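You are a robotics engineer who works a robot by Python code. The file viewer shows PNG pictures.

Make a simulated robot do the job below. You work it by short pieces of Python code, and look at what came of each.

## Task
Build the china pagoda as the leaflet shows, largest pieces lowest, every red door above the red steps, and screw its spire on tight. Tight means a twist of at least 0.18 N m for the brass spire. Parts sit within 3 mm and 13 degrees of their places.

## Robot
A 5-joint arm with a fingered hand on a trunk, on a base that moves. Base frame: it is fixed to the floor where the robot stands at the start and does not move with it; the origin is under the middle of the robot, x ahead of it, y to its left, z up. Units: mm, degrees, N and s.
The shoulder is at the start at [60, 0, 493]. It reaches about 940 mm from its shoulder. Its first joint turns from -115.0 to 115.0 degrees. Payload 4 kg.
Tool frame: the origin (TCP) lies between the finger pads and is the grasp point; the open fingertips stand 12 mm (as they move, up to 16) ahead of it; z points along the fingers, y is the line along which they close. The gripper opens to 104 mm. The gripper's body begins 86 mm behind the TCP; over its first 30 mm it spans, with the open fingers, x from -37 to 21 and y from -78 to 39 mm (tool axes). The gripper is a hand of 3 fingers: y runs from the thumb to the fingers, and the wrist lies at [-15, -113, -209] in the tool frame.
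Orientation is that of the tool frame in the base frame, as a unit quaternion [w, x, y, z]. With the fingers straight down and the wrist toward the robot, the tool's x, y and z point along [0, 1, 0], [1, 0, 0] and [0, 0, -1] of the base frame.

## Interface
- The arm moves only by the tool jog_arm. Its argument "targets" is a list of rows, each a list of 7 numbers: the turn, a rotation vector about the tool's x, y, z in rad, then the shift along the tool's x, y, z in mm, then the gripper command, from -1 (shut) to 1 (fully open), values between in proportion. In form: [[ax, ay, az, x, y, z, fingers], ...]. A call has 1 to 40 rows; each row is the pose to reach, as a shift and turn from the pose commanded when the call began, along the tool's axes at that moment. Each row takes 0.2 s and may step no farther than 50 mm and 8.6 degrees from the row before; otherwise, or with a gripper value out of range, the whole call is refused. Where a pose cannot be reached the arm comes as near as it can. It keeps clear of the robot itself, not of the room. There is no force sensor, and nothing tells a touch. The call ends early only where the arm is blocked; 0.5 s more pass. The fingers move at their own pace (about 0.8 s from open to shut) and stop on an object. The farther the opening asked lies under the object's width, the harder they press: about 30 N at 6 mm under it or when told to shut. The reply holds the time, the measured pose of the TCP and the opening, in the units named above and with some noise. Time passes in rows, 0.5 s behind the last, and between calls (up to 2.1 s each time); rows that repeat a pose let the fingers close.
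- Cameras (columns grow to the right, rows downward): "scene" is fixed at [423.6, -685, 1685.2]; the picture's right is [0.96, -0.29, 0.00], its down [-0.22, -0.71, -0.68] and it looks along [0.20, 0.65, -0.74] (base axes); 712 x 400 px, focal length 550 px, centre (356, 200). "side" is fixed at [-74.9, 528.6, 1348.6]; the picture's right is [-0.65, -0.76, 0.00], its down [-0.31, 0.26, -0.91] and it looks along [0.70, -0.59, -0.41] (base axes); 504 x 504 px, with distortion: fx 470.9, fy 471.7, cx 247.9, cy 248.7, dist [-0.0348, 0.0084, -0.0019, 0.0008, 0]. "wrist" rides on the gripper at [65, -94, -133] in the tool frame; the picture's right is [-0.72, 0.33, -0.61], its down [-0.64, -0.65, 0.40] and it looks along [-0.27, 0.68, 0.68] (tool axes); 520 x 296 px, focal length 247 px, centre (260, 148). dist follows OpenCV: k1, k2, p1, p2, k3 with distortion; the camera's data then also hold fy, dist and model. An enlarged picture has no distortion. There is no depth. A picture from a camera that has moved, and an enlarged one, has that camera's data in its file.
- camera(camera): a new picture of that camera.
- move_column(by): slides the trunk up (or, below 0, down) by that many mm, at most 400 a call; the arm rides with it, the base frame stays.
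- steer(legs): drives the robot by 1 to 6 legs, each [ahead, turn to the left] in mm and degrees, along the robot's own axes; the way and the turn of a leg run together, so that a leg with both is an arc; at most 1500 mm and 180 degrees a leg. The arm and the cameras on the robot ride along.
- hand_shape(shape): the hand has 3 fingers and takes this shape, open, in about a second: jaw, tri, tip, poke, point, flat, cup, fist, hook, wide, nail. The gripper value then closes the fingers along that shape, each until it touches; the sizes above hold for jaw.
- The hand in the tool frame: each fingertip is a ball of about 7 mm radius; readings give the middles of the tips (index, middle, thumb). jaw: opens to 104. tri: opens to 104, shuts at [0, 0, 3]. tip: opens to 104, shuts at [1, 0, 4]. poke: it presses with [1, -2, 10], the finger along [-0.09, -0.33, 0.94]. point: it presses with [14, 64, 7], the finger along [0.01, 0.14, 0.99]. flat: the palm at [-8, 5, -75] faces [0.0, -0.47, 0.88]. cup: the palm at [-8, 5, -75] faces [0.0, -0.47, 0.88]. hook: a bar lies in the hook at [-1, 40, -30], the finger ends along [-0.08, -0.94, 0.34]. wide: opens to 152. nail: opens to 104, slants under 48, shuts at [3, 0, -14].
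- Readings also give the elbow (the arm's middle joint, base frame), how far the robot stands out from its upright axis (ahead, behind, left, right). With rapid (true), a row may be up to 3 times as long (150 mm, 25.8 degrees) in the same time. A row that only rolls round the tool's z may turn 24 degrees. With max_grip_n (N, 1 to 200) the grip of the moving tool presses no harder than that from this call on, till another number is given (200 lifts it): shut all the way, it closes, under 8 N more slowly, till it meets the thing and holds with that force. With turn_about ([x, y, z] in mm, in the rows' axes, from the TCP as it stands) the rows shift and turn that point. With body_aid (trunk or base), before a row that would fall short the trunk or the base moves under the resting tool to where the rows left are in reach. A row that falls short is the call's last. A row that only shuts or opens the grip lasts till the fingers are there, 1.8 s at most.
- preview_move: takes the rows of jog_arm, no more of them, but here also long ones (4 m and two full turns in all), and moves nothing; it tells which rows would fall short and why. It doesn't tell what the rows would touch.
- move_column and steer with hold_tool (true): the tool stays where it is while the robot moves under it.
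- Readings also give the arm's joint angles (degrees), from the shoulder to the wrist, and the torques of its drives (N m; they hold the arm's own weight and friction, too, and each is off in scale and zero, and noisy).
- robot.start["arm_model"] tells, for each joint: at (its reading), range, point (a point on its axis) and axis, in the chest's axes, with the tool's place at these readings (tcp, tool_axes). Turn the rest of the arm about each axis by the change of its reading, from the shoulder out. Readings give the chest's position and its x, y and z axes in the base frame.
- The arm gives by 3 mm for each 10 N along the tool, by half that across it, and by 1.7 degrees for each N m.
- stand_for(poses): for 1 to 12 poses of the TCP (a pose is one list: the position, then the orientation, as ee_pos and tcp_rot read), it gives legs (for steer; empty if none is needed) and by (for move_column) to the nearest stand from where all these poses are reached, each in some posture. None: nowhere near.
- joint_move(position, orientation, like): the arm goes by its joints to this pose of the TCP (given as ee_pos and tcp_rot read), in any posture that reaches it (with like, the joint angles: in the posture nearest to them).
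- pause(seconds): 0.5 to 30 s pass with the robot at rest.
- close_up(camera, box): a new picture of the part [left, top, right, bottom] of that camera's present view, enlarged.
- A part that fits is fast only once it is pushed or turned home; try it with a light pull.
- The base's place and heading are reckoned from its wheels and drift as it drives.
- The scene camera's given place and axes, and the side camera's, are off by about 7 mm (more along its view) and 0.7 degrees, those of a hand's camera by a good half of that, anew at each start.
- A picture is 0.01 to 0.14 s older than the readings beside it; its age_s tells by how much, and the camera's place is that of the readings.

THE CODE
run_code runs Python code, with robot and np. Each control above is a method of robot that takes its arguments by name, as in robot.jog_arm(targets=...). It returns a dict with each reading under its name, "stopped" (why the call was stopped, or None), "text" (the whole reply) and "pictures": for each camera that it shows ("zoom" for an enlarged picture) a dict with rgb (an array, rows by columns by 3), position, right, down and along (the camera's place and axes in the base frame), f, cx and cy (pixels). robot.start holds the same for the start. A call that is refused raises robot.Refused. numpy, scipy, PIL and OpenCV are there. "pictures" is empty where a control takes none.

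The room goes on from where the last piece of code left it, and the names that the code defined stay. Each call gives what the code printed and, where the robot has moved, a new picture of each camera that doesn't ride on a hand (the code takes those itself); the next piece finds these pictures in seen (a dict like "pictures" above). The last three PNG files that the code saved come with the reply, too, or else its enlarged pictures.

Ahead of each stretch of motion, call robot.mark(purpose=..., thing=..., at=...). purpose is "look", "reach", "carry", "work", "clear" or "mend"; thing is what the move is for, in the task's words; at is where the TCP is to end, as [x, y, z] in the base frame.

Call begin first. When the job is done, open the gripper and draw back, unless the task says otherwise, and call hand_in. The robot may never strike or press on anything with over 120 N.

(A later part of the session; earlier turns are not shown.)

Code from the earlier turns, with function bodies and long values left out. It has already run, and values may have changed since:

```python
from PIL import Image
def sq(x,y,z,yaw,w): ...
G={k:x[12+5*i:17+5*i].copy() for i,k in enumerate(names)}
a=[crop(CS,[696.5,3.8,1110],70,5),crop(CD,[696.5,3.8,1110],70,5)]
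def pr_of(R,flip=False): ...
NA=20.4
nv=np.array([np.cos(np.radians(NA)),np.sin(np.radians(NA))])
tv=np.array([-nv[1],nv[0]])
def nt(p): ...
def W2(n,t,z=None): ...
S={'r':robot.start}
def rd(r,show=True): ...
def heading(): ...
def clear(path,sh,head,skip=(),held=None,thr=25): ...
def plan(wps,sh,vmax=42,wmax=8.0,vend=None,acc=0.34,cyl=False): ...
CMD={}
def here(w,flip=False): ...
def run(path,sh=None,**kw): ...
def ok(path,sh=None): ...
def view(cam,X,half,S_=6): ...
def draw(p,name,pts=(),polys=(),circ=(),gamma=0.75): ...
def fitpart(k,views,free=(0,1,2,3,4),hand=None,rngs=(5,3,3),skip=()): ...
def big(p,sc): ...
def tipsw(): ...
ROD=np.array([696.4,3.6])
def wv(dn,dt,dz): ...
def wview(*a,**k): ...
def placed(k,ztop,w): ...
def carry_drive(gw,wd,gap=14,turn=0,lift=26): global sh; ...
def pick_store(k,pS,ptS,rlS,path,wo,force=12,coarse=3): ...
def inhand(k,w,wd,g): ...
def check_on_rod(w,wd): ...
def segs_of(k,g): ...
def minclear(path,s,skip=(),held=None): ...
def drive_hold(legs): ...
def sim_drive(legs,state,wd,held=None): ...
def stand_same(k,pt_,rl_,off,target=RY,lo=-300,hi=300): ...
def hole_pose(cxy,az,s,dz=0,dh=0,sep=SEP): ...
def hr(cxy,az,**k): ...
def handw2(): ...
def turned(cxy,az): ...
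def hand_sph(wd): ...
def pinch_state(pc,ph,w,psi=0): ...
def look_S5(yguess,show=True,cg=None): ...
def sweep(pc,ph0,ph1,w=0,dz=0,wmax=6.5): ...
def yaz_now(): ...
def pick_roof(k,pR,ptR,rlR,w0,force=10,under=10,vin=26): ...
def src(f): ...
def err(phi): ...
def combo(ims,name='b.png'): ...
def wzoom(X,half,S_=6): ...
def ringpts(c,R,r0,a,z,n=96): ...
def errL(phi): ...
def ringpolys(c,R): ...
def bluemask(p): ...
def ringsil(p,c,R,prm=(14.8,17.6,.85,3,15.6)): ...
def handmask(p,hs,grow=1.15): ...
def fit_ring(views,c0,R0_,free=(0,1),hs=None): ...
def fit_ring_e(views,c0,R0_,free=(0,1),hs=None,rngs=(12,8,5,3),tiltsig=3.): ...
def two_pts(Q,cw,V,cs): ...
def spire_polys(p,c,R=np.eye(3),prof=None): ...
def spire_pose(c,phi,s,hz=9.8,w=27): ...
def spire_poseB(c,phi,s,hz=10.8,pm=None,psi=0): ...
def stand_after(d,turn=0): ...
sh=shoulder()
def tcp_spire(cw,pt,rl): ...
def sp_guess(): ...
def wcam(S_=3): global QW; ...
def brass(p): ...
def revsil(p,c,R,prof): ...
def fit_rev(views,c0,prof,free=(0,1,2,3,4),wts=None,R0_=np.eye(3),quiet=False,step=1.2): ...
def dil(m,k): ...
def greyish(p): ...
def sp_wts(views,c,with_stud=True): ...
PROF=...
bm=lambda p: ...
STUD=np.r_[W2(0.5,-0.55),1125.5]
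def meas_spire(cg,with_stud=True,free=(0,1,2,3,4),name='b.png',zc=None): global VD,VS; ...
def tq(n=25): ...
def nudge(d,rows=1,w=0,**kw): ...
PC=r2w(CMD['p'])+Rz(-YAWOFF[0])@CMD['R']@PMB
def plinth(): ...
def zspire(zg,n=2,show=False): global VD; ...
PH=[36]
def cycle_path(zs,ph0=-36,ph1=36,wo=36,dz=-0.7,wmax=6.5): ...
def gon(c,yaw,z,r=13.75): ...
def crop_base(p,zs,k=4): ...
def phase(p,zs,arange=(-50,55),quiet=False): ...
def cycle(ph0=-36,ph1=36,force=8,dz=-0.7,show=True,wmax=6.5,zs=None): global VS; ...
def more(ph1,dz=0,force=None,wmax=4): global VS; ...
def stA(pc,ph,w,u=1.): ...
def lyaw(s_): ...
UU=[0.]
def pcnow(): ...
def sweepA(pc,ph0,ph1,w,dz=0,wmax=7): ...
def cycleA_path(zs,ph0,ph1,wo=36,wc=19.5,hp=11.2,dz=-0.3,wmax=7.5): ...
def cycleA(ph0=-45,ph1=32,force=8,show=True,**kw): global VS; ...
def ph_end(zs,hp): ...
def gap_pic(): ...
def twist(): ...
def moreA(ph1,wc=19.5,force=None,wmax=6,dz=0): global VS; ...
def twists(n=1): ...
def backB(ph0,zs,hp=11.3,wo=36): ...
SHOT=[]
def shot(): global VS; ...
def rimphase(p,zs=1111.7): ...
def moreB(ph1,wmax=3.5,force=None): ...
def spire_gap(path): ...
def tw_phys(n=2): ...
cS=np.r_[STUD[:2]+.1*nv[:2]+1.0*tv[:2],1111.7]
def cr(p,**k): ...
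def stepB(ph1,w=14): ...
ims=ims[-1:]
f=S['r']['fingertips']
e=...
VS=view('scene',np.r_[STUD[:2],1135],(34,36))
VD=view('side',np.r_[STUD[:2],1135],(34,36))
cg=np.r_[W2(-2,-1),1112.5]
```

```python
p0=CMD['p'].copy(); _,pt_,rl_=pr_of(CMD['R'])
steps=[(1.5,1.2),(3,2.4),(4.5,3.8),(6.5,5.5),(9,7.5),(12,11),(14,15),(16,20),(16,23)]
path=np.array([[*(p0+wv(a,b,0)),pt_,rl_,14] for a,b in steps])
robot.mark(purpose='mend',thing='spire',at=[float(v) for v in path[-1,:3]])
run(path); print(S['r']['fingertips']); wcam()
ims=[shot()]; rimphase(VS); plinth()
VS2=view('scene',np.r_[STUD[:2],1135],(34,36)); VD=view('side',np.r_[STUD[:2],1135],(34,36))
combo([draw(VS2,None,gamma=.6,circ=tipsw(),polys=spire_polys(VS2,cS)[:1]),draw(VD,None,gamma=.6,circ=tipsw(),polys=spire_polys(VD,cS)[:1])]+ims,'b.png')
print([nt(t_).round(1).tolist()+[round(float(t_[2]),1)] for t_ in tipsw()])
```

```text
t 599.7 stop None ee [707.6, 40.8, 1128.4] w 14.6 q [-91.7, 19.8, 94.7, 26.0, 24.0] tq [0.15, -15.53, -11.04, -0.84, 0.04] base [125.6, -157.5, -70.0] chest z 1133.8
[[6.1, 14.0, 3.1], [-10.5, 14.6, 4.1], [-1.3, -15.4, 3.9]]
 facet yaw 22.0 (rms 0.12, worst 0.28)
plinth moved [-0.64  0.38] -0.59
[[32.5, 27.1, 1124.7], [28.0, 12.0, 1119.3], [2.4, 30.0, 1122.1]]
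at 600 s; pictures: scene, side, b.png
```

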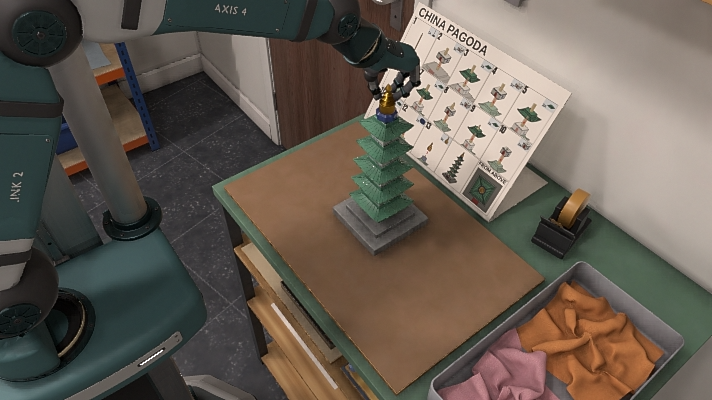

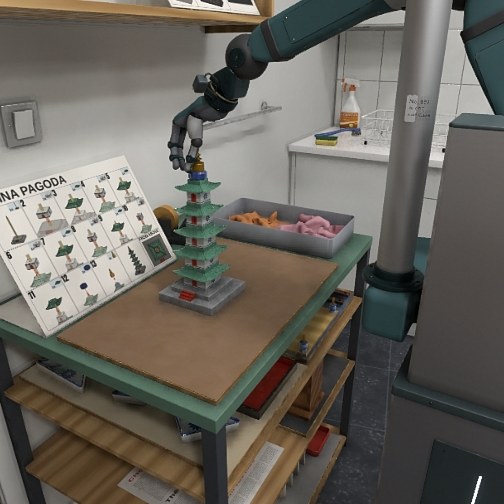

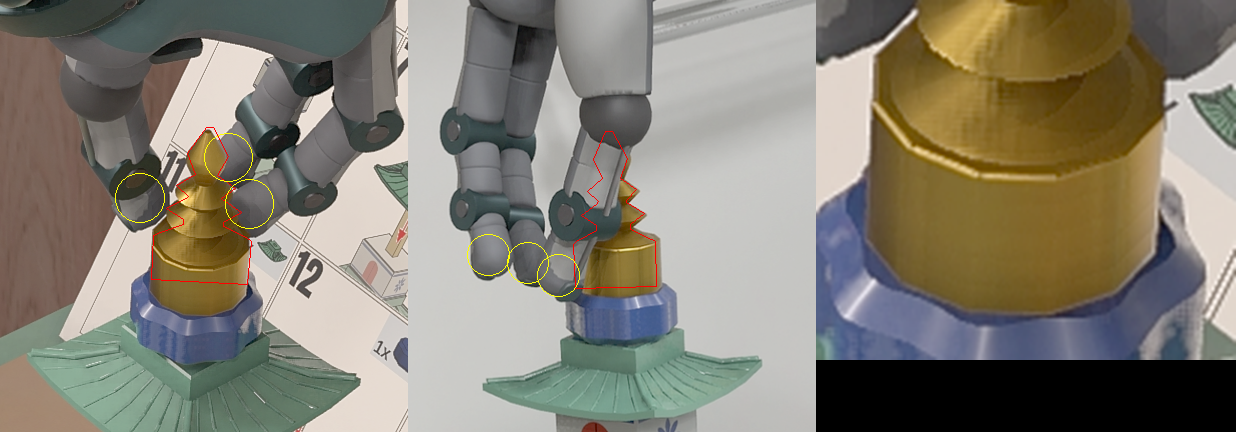

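```python
cg=np.r_[W2(-0.6,0),1111.6]; cF,RF=fit_rev([VS2,VD],cg,PROF,free=(0,1,2),wts=sp_wts([VS2,VD],cg,False))
PC[:2]+=-1.3*nv[:2]-0.4*tv[:2]; PMB=np.array([-0.4,0,3.4]); PM=PMB.copy()
pc=np.r_[PC[:2],1111.7+9.5+1.06]; e_=stA(pc,-17,38,0.); p0=CMD['p'].copy(); _,pt_,rl_=pr_of(CMD['R'])
mid=np.array([*(p0+wv(-14,-3,0)),pt_*.65+e_[3]*.35,rl_*.65+e_[4]*.35,40])
path=plan([here(30),[*(p0+wv(-2,0,0)),pt_,rl_,40,8],[*mid,9],[*e_,9]],sh,wmax=7); path=np.vstack([here(36),path]); path[:-2,5]=np.maximum(path[:-2,5],38)
print(spire_gap(path)); clear(path,sh,heading(),skip=('rod',),thr=15)
if spire_gap(path).min()>2.5:
    run(path,max_grip_n=32); PH[0]=-17; UU[0]=0.; tw_phys(0)
    robot.mark(purpose='work',thing='spire',at=[float(v) for v in path[-1,:3]])
    run(np.array([here(14)]*3)); print(S['r']['fingertips']); tw_phys(0)
    stepB(-4); plinth(); combo(ims+[cr(SHOT[-1][1]).resize((457,360))])
```

```text
rev fit cost 292.8 nt [-0.12  0.25] z 1111.59 lean nt [0. 0.]
[13.5 12.4  9.9  9.3  9.5  9.   8.3  6.8  6.   6.1  5.8]
rows 11 clear {'L': (2.1, 10, 0)}
 q min [-93.  18.  95.  25. -27. 517.] max [-92.  20.  97.  26.  24. 525.]
t 602.7 stop None ee [699.7, 13.6, 1127.4] w 38.1 q [-92.6, 17.8, 96.6, 25.2, -27.0] tq [0.06, -15.14, -11.15, -0.76, 0.07] base [125.6, -157.5, -70.0] chest z 1133.8
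torques [  0.06 -15.14 -11.15  -0.76   0.07] twist 0.031
t 604.0 stop None ee [698.3, 13.6, 1128.0] w 20.3 q [-92.6, 17.7, 96.8, 25.2, -26.9] tq [-0.32, -15.29, -13.06, -1.72, 0.04] base [125.6, -157.5, -70.0] chest z 1133.8
[[6.0, 17.5, 2.3], [-10.9, 16.3, 3.0], [0.1, -16.7, 2.1]]
torques [ -0.32 -15.29 -13.06  -1.72   0.04] twist -0.033
t 605.7 stop None ee [698.7, 14.0, 1128.4] w 19.5 q [-91.4, 19.0, 94.0, 29.8, -7.1] tq [0.29, -16.08, -14.04, -1.73, 0.25] base [125.6, -157.5, -70.0] chest z 1133.7
[[5.9, 13.2, 2.6], [-10.9, 17.0, 2.5], [-4.1, -17.3, 2.3]] hand turned 17.3
torques [  0.29 -16.08 -14.04  -1.73   0.25] twist 0.185
 facet yaw 19.5 (rms 0.18, worst 0.38)
plinth moved [-0.34  0.62] -0.78
at 606 s; pictures: scene, side, b.png
```

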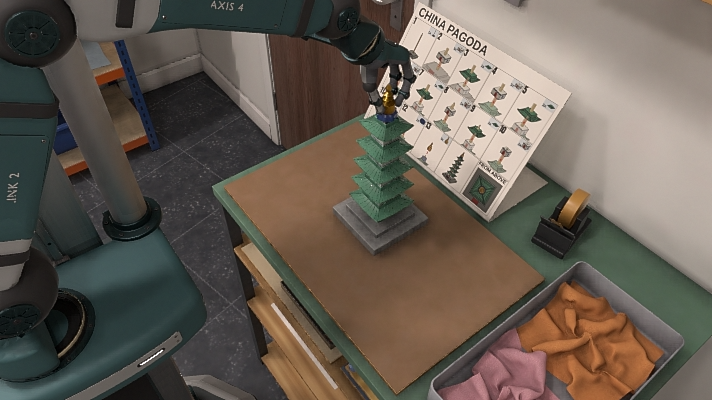

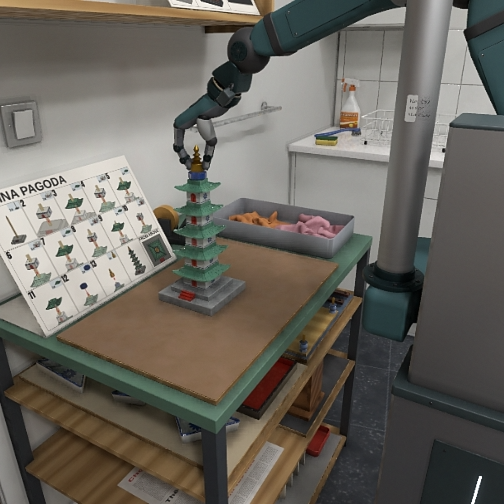

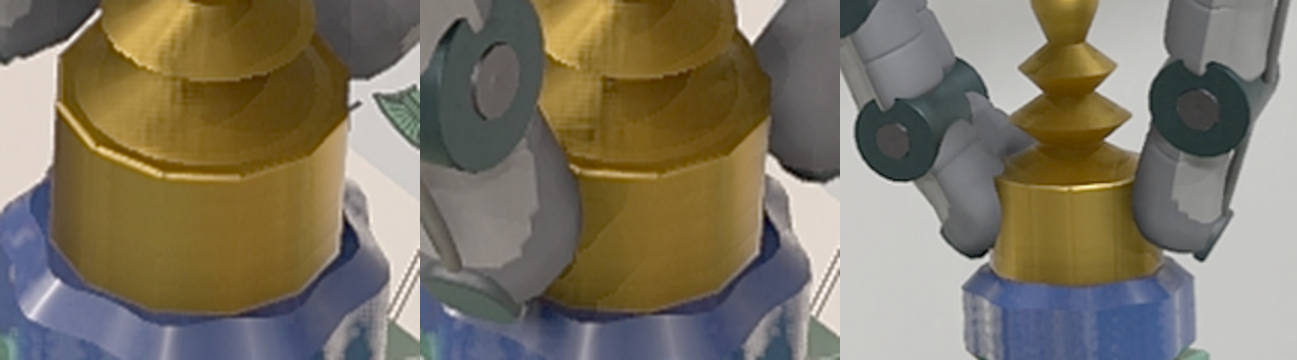

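```python
ims=ims[-1:]
for ph in (1,6):
    e=stepB(ph); f=S['r']['fingertips']
    if not(-6.5<f[2][0]<-1.2) or S['r']['width']<16: break
plinth(); combo(ims+[cr(SHOT[-1][1]).resize((457,360))])
```

```text
t 606.7 stop None ee [698.2, 13.1, 1128.3] w 19.6 q [-90.8, 18.7, 94.6, 29.6, 1.4] tq [-0.9, -16.66, -13.01, -1.48, 0.46] base [125.6, -157.6, -70.0] chest z 1133.8
[[7.7, 13.6, 2.9], [-12.0, 16.4, 1.9], [-2.9, -16.2, 1.9]] hand turned 7.1
torques [ -0.9  -16.66 -13.01  -1.48   0.46] twist 0.339
 facet yaw 16.5 (rms 0.23, worst 0.37)
t 607.8 stop None ee [698.2, 12.8, 1126.8] w 19.4 q [-90.3, 18.5, 95.3, 29.1, 9.3] tq [-0.22, -16.16, -13.75, -1.62, 0.48] base [125.6, -157.5, -70.0] chest z 1133.7
[[5.8, 15.4, 3.1], [-12.0, 16.4, 1.9], [-1.2, -15.8, 2.1]] hand turned 7.0
torques [ -0.22 -16.16 -13.75  -1.62   0.48] twist 0.379
 facet yaw 9.0 (rms 0.19, worst 0.40)
plinth moved [-0.19  0.92] -0.92
at 608 s; pictures: scene, side, b.png
```

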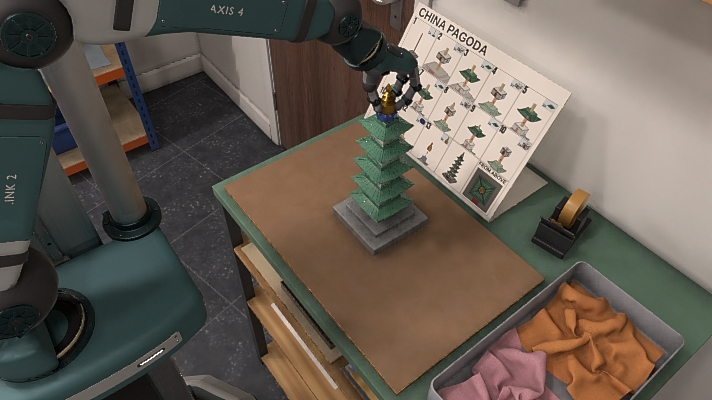

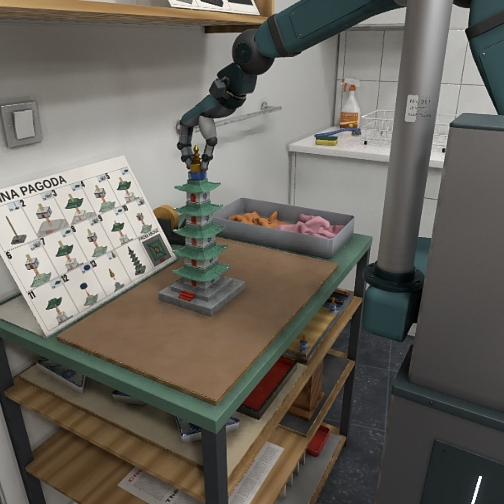

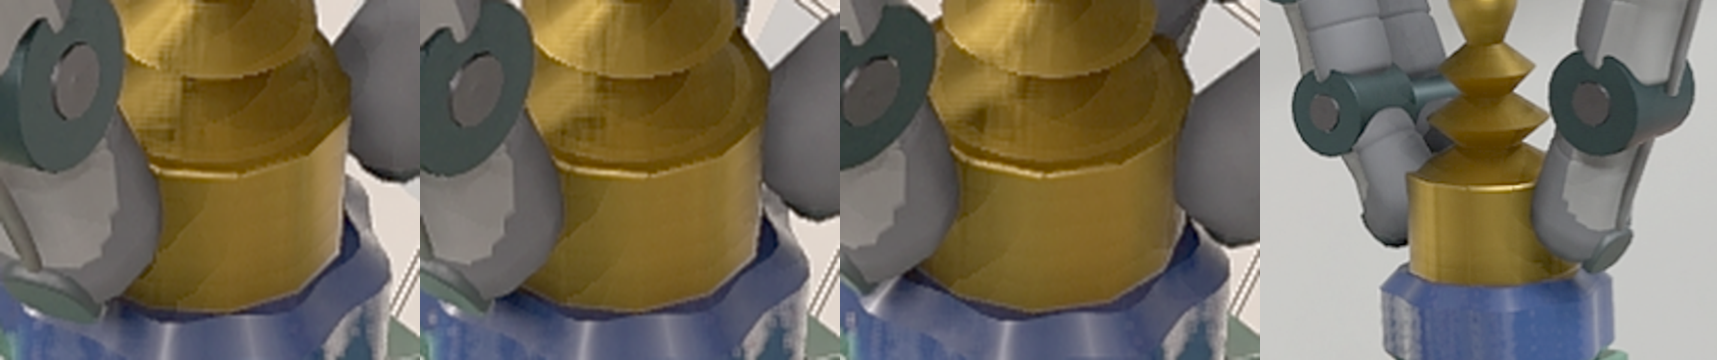

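```python
ims=ims[-1:]
e=stepB(10); f=S['r']['fingertips']
plinth(); combo(ims+[cr(SHOT[-1][1]).resize((457,360))])
```

```text
t 608.8 stop None ee [698.4, 12.3, 1126.9] w 19.1 q [-89.9, 17.8, 96.8, 27.3, 16.1] tq [0.33, -15.13, -13.52, -1.66, 0.55] base [125.6, -157.5, -70.0] chest z 1133.7
[[6.5, 15.1, 2.6], [-12.0, 16.4, 1.9], [-0.2, -15.9, 1.8]] hand turned 5.5
torques [  0.33 -15.13 -13.52  -1.66   0.55] twist 0.480
 facet yaw 29.5 (rms 0.13, worst 0.25)
plinth moved [-0.03  1.16] -1.08
at 609 s; pictures: scene, side, b.png
```

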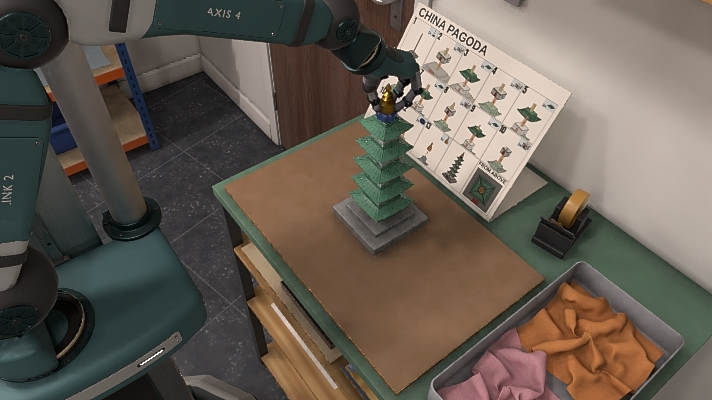

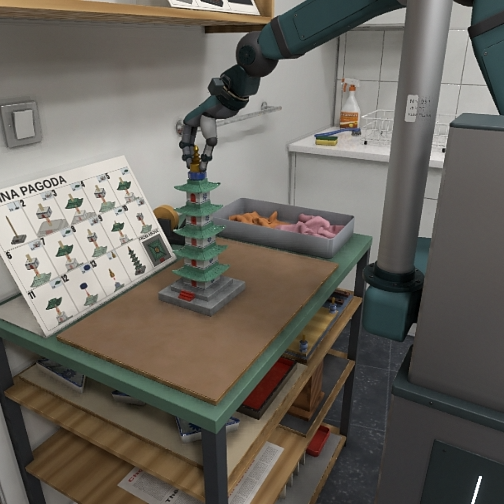

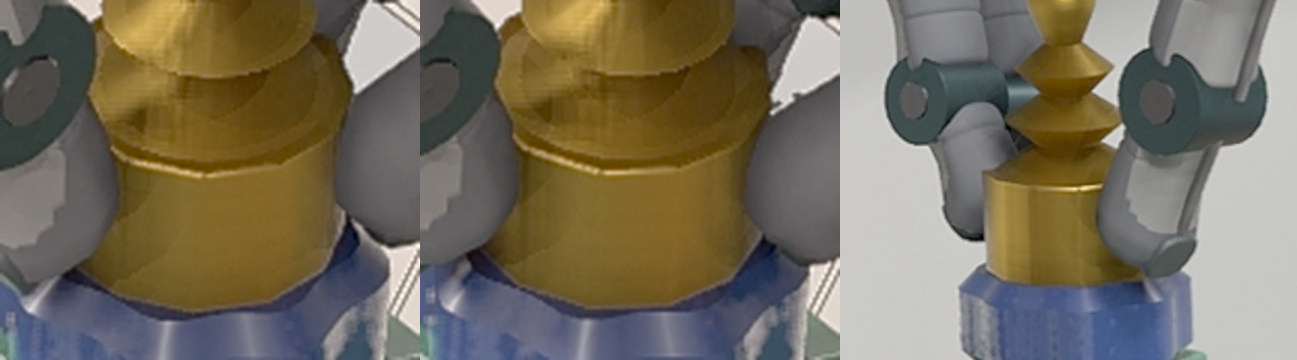

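```python
p0=CMD['p'].copy(); _,pt_,rl_=pr_of(CMD['R'])
pe=p0+wv(-150,0,95)
path=np.vstack([here(34),here(46),plan([here(46),[*(p0+[0,0,30]),pt_,rl_,54,16],[*(p0+wv(-8,0,72)),pt_,rl_,64],[*pe,pt_,0,90]],sh)])
print(spire_gap(path)); clear(path,sh,heading(),skip=('rod',),thr=20)
if ok(path):
    robot.mark(purpose='clear',thing='spire',at=[float(v) for v in pe]); run(path,max_grip_n=200)
ims=[shot()]; rimphase(VS); plinth(); zspire(1111.5,1)
V2=view('side',np.r_[ROD,995],(54,92),5); V3=view('scene',np.r_[ROD,995],(58,92),5)
combo([draw(V2,None,gamma=.7),draw(V3,None,gamma=.7)])
```

```text
[  3.2   9.   11.8  18.6  23.6  35.1  39.   55.   78.7  96.4 104.8]
rows 11 clear {'R5': (17.7, 0, 9), 'L': (1.8, 0, 9)}
 q min [-90. -10.  91.  27.  -0. 446.] max [-90.  18. 113.  39.  16. 542.]
every row is in reach
t 612.6 stop None ee [560.5, -42.5, 1224.1] w 90.7 q [-90.5, -10.0, 113.0, 38.8, 0.0] tq [0.02, -6.58, -11.59, -0.71, 0.1] base [125.6, -157.5, -70.0] chest z 1133.8
 facet yaw 29.5 (rms 0.11, worst 0.24)
plinth moved [-0.08  1.09] -1.08
 spire lat -0.35 z 1111.25 (+-0.00) cost 58
at 613 s; pictures: scene, side, b.png
```

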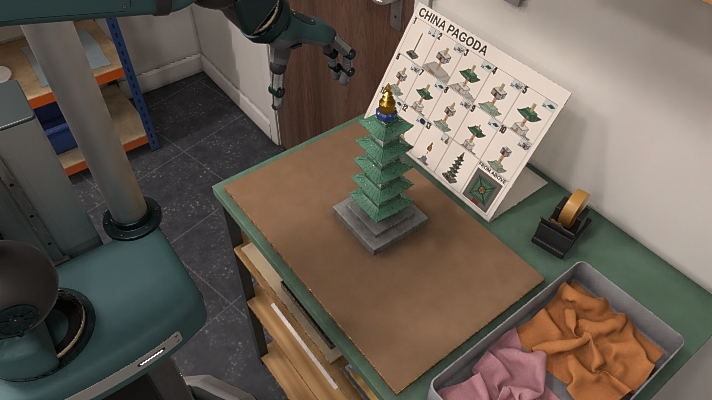

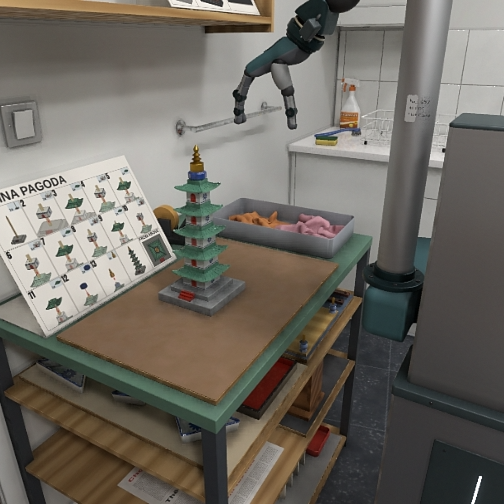

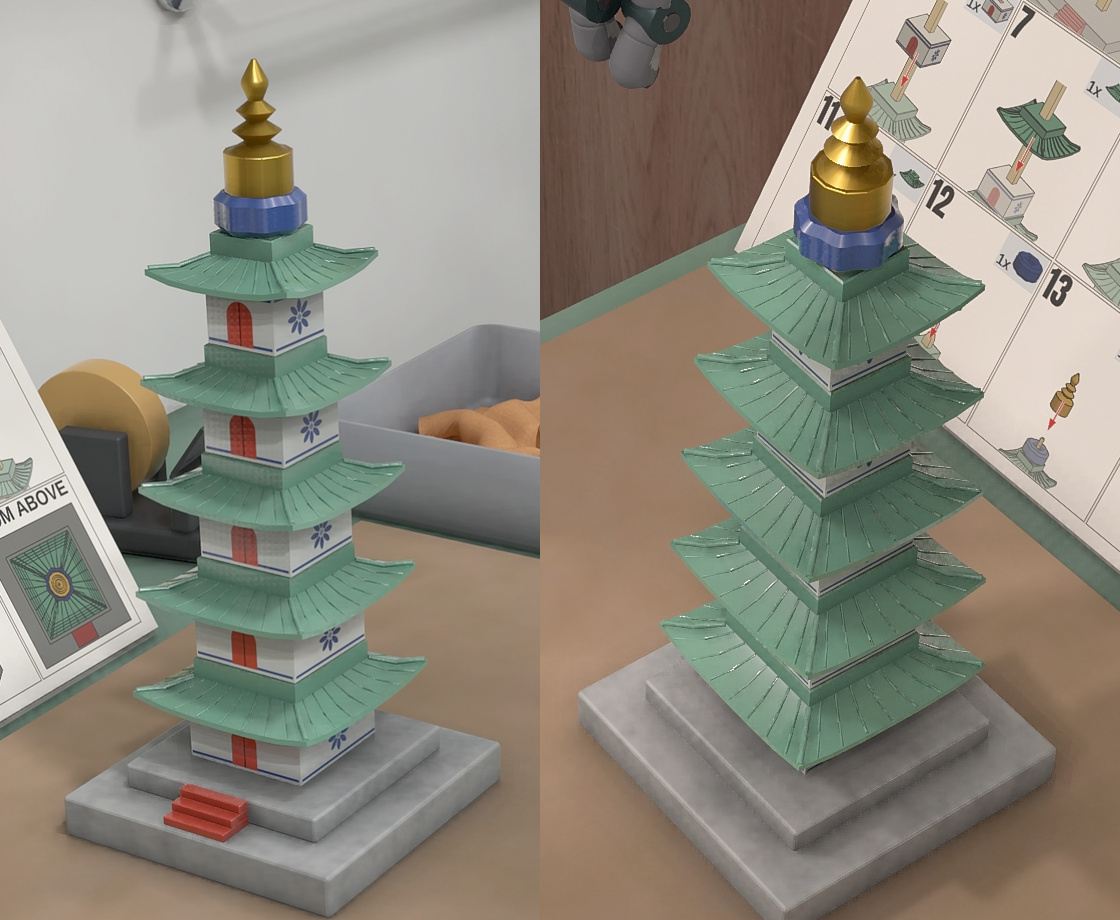

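```python
V2=view('side',np.r_[ROD,985],(54,88),6); V3=view('scene',np.r_[ROD,985],(58,88),6)
sh_=W2(-0.08,1.09)-W2(0,0); G0={k:v.copy() for k,v in G.items()}
for k in G: G[k][:2]+=sh_; G[k][3]-=1.0
for k in ('B','R1','R2','R3','R4','R5'):
    n=fitpart(k,[V2,V3],free=(0,1,2,3),rngs=(7,4,3)); print(k,n,'off the plinth axis',(nt(G[k][:2])-nt(G['B'][:2])).round(1),'z %.1f'%G[k][2],'yaw to plinth %.1f'%(G[k][3]-G['B'][3]))
a=robot.start['pictures']['scene']['rgb']; b_=robot.camera(camera='scene')['pictures']['scene']['rgb']
combo([Image.fromarray(a),Image.fromarray(b_)])
```

```text
B (321, 0.15) off the plinth axis [0. 0.] z 848.9 yaw to plinth 0.0
Traceback (most recent call last):
  File "code187", line 5, in <module>
    n=fitpart(k,[V2,V3],free=(0,1,2,3),rngs=(7,4,3)); print(k,n,'off the plinth axis',(nt(G[k][:2])-nt(G['B'][:2])).round(1),'z %.1f'%G[k][2],'yaw to plinth %.1f'%(G[k][3]-G['B'][3]))
  File "code22", line 80, in fitpart
    X,D,Wt,_=samples([k]); Xl=(X-G[k][:3])@Rz(G[k][3]); outer=Wt<1; w0=G[k][4]; obs=[]
                               ~^~~~~~~~~
ValueError: operands could not be broadcast together with shapes (0,) (3,)
at 613 s; pictures: 2519_zoom.png, 2520_zoom.png, 2521_zoom.png
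```

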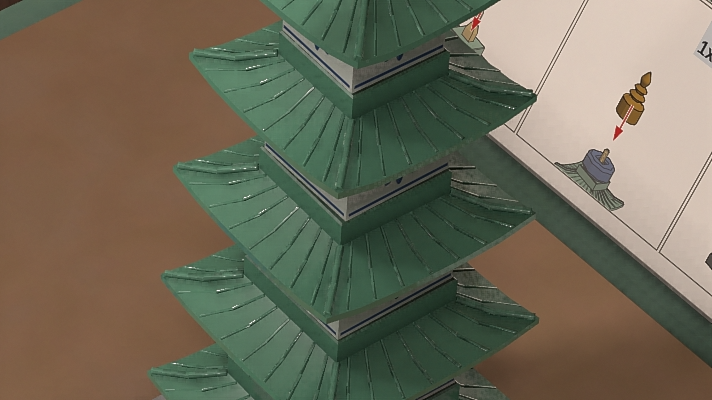

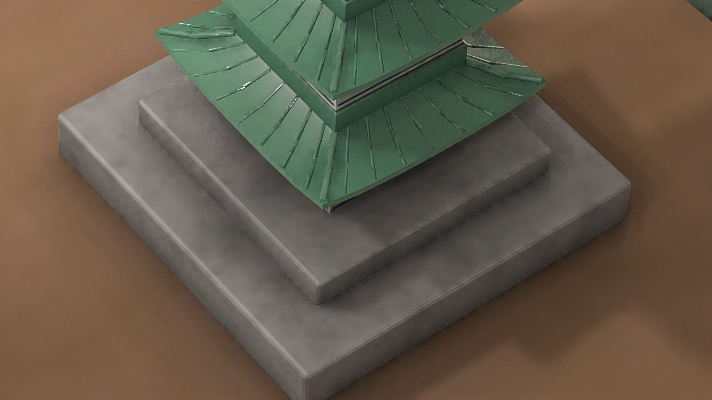

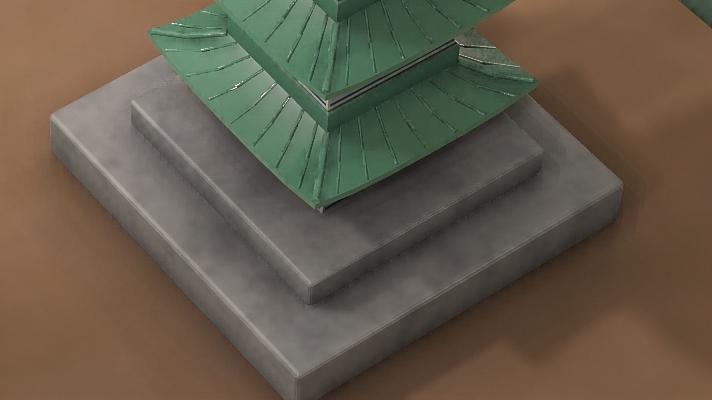

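```python
gb=G['B']; P_=[sq(*gb[:2],G[k][2],gb[3],G[k][4]) for k in ('R1','R2','R3','R4','R5')]+[sq(*gb)]
combo([draw(V2,None,gamma=.7,polys=P_),draw(V3,None,gamma=.7,polys=P_)],'b.png')
a=robot.start['pictures']['scene']['rgb']; b_=robot.camera(camera='scene')['pictures']['scene']['rgb']
combo([Image.fromarray(a),Image.fromarray(b_)],'c.png')
```

```text
at 613 s; pictures: b.png, c.png
```

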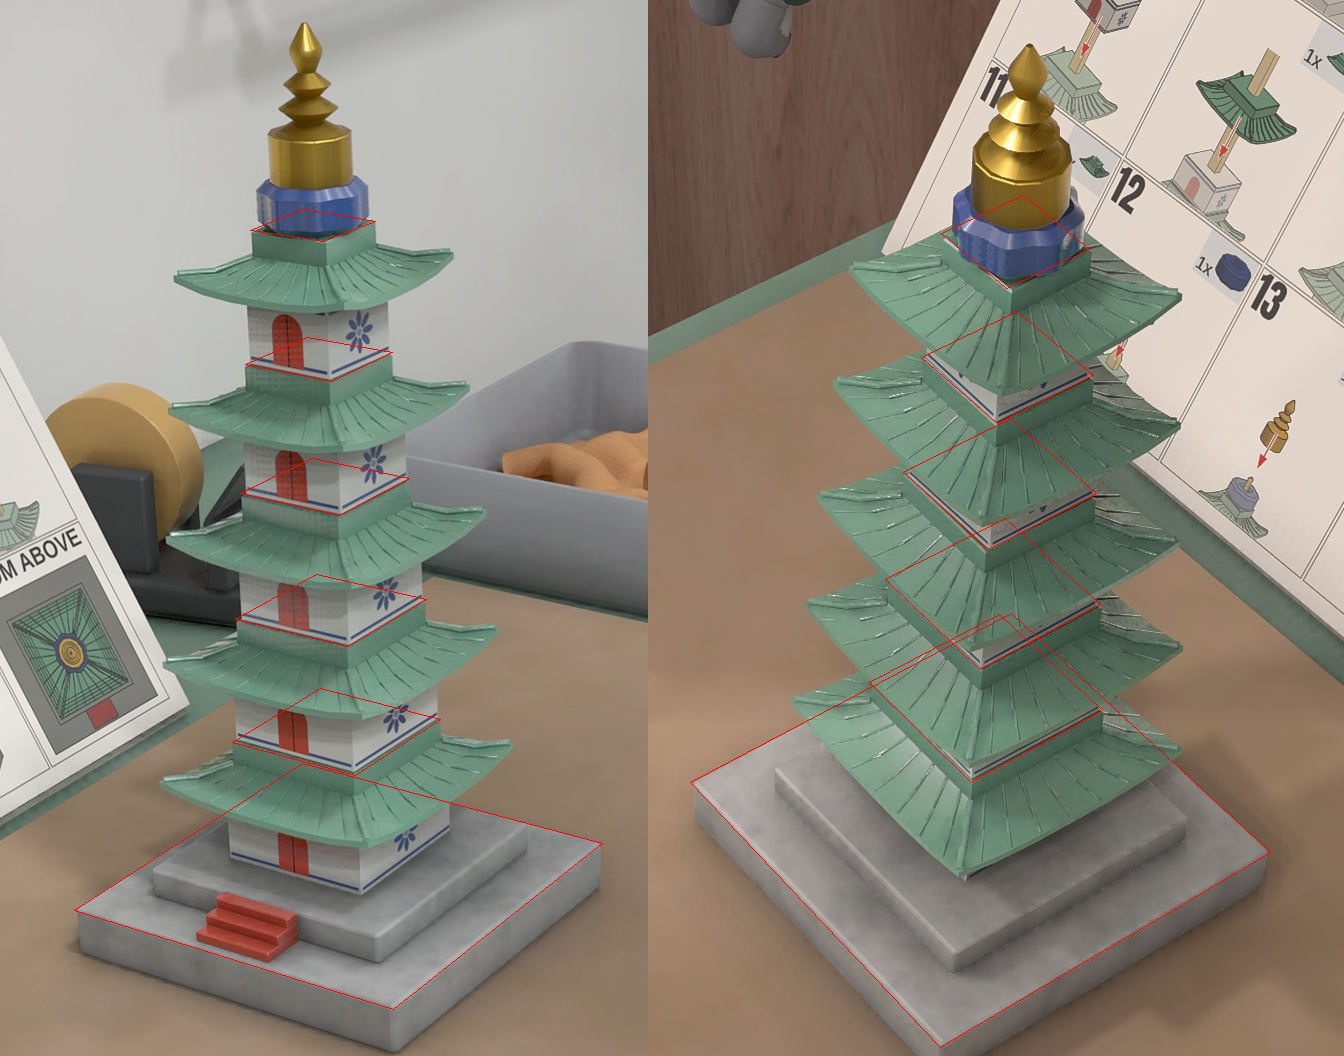

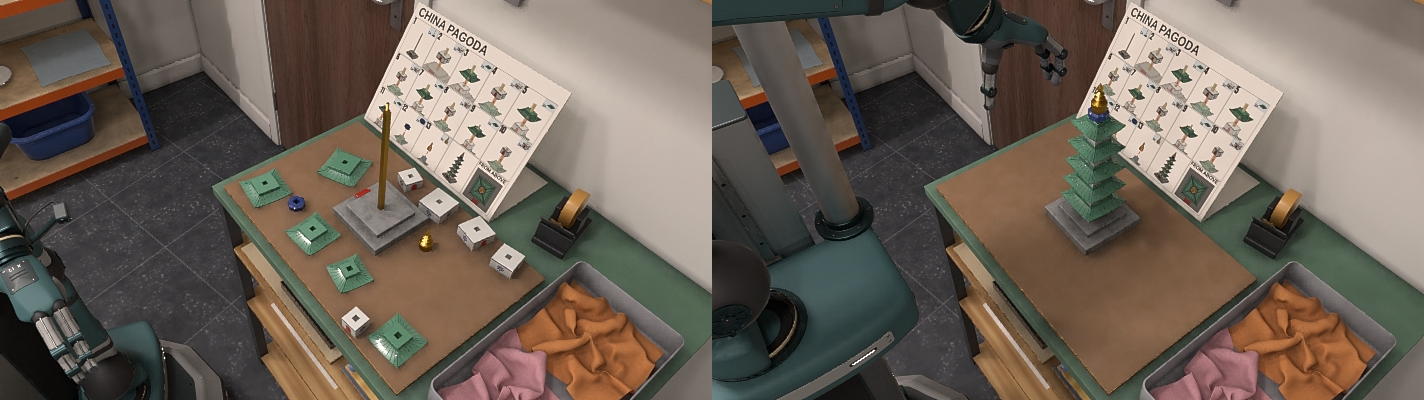

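Request:
hand_in()

```text
Handed in.
```

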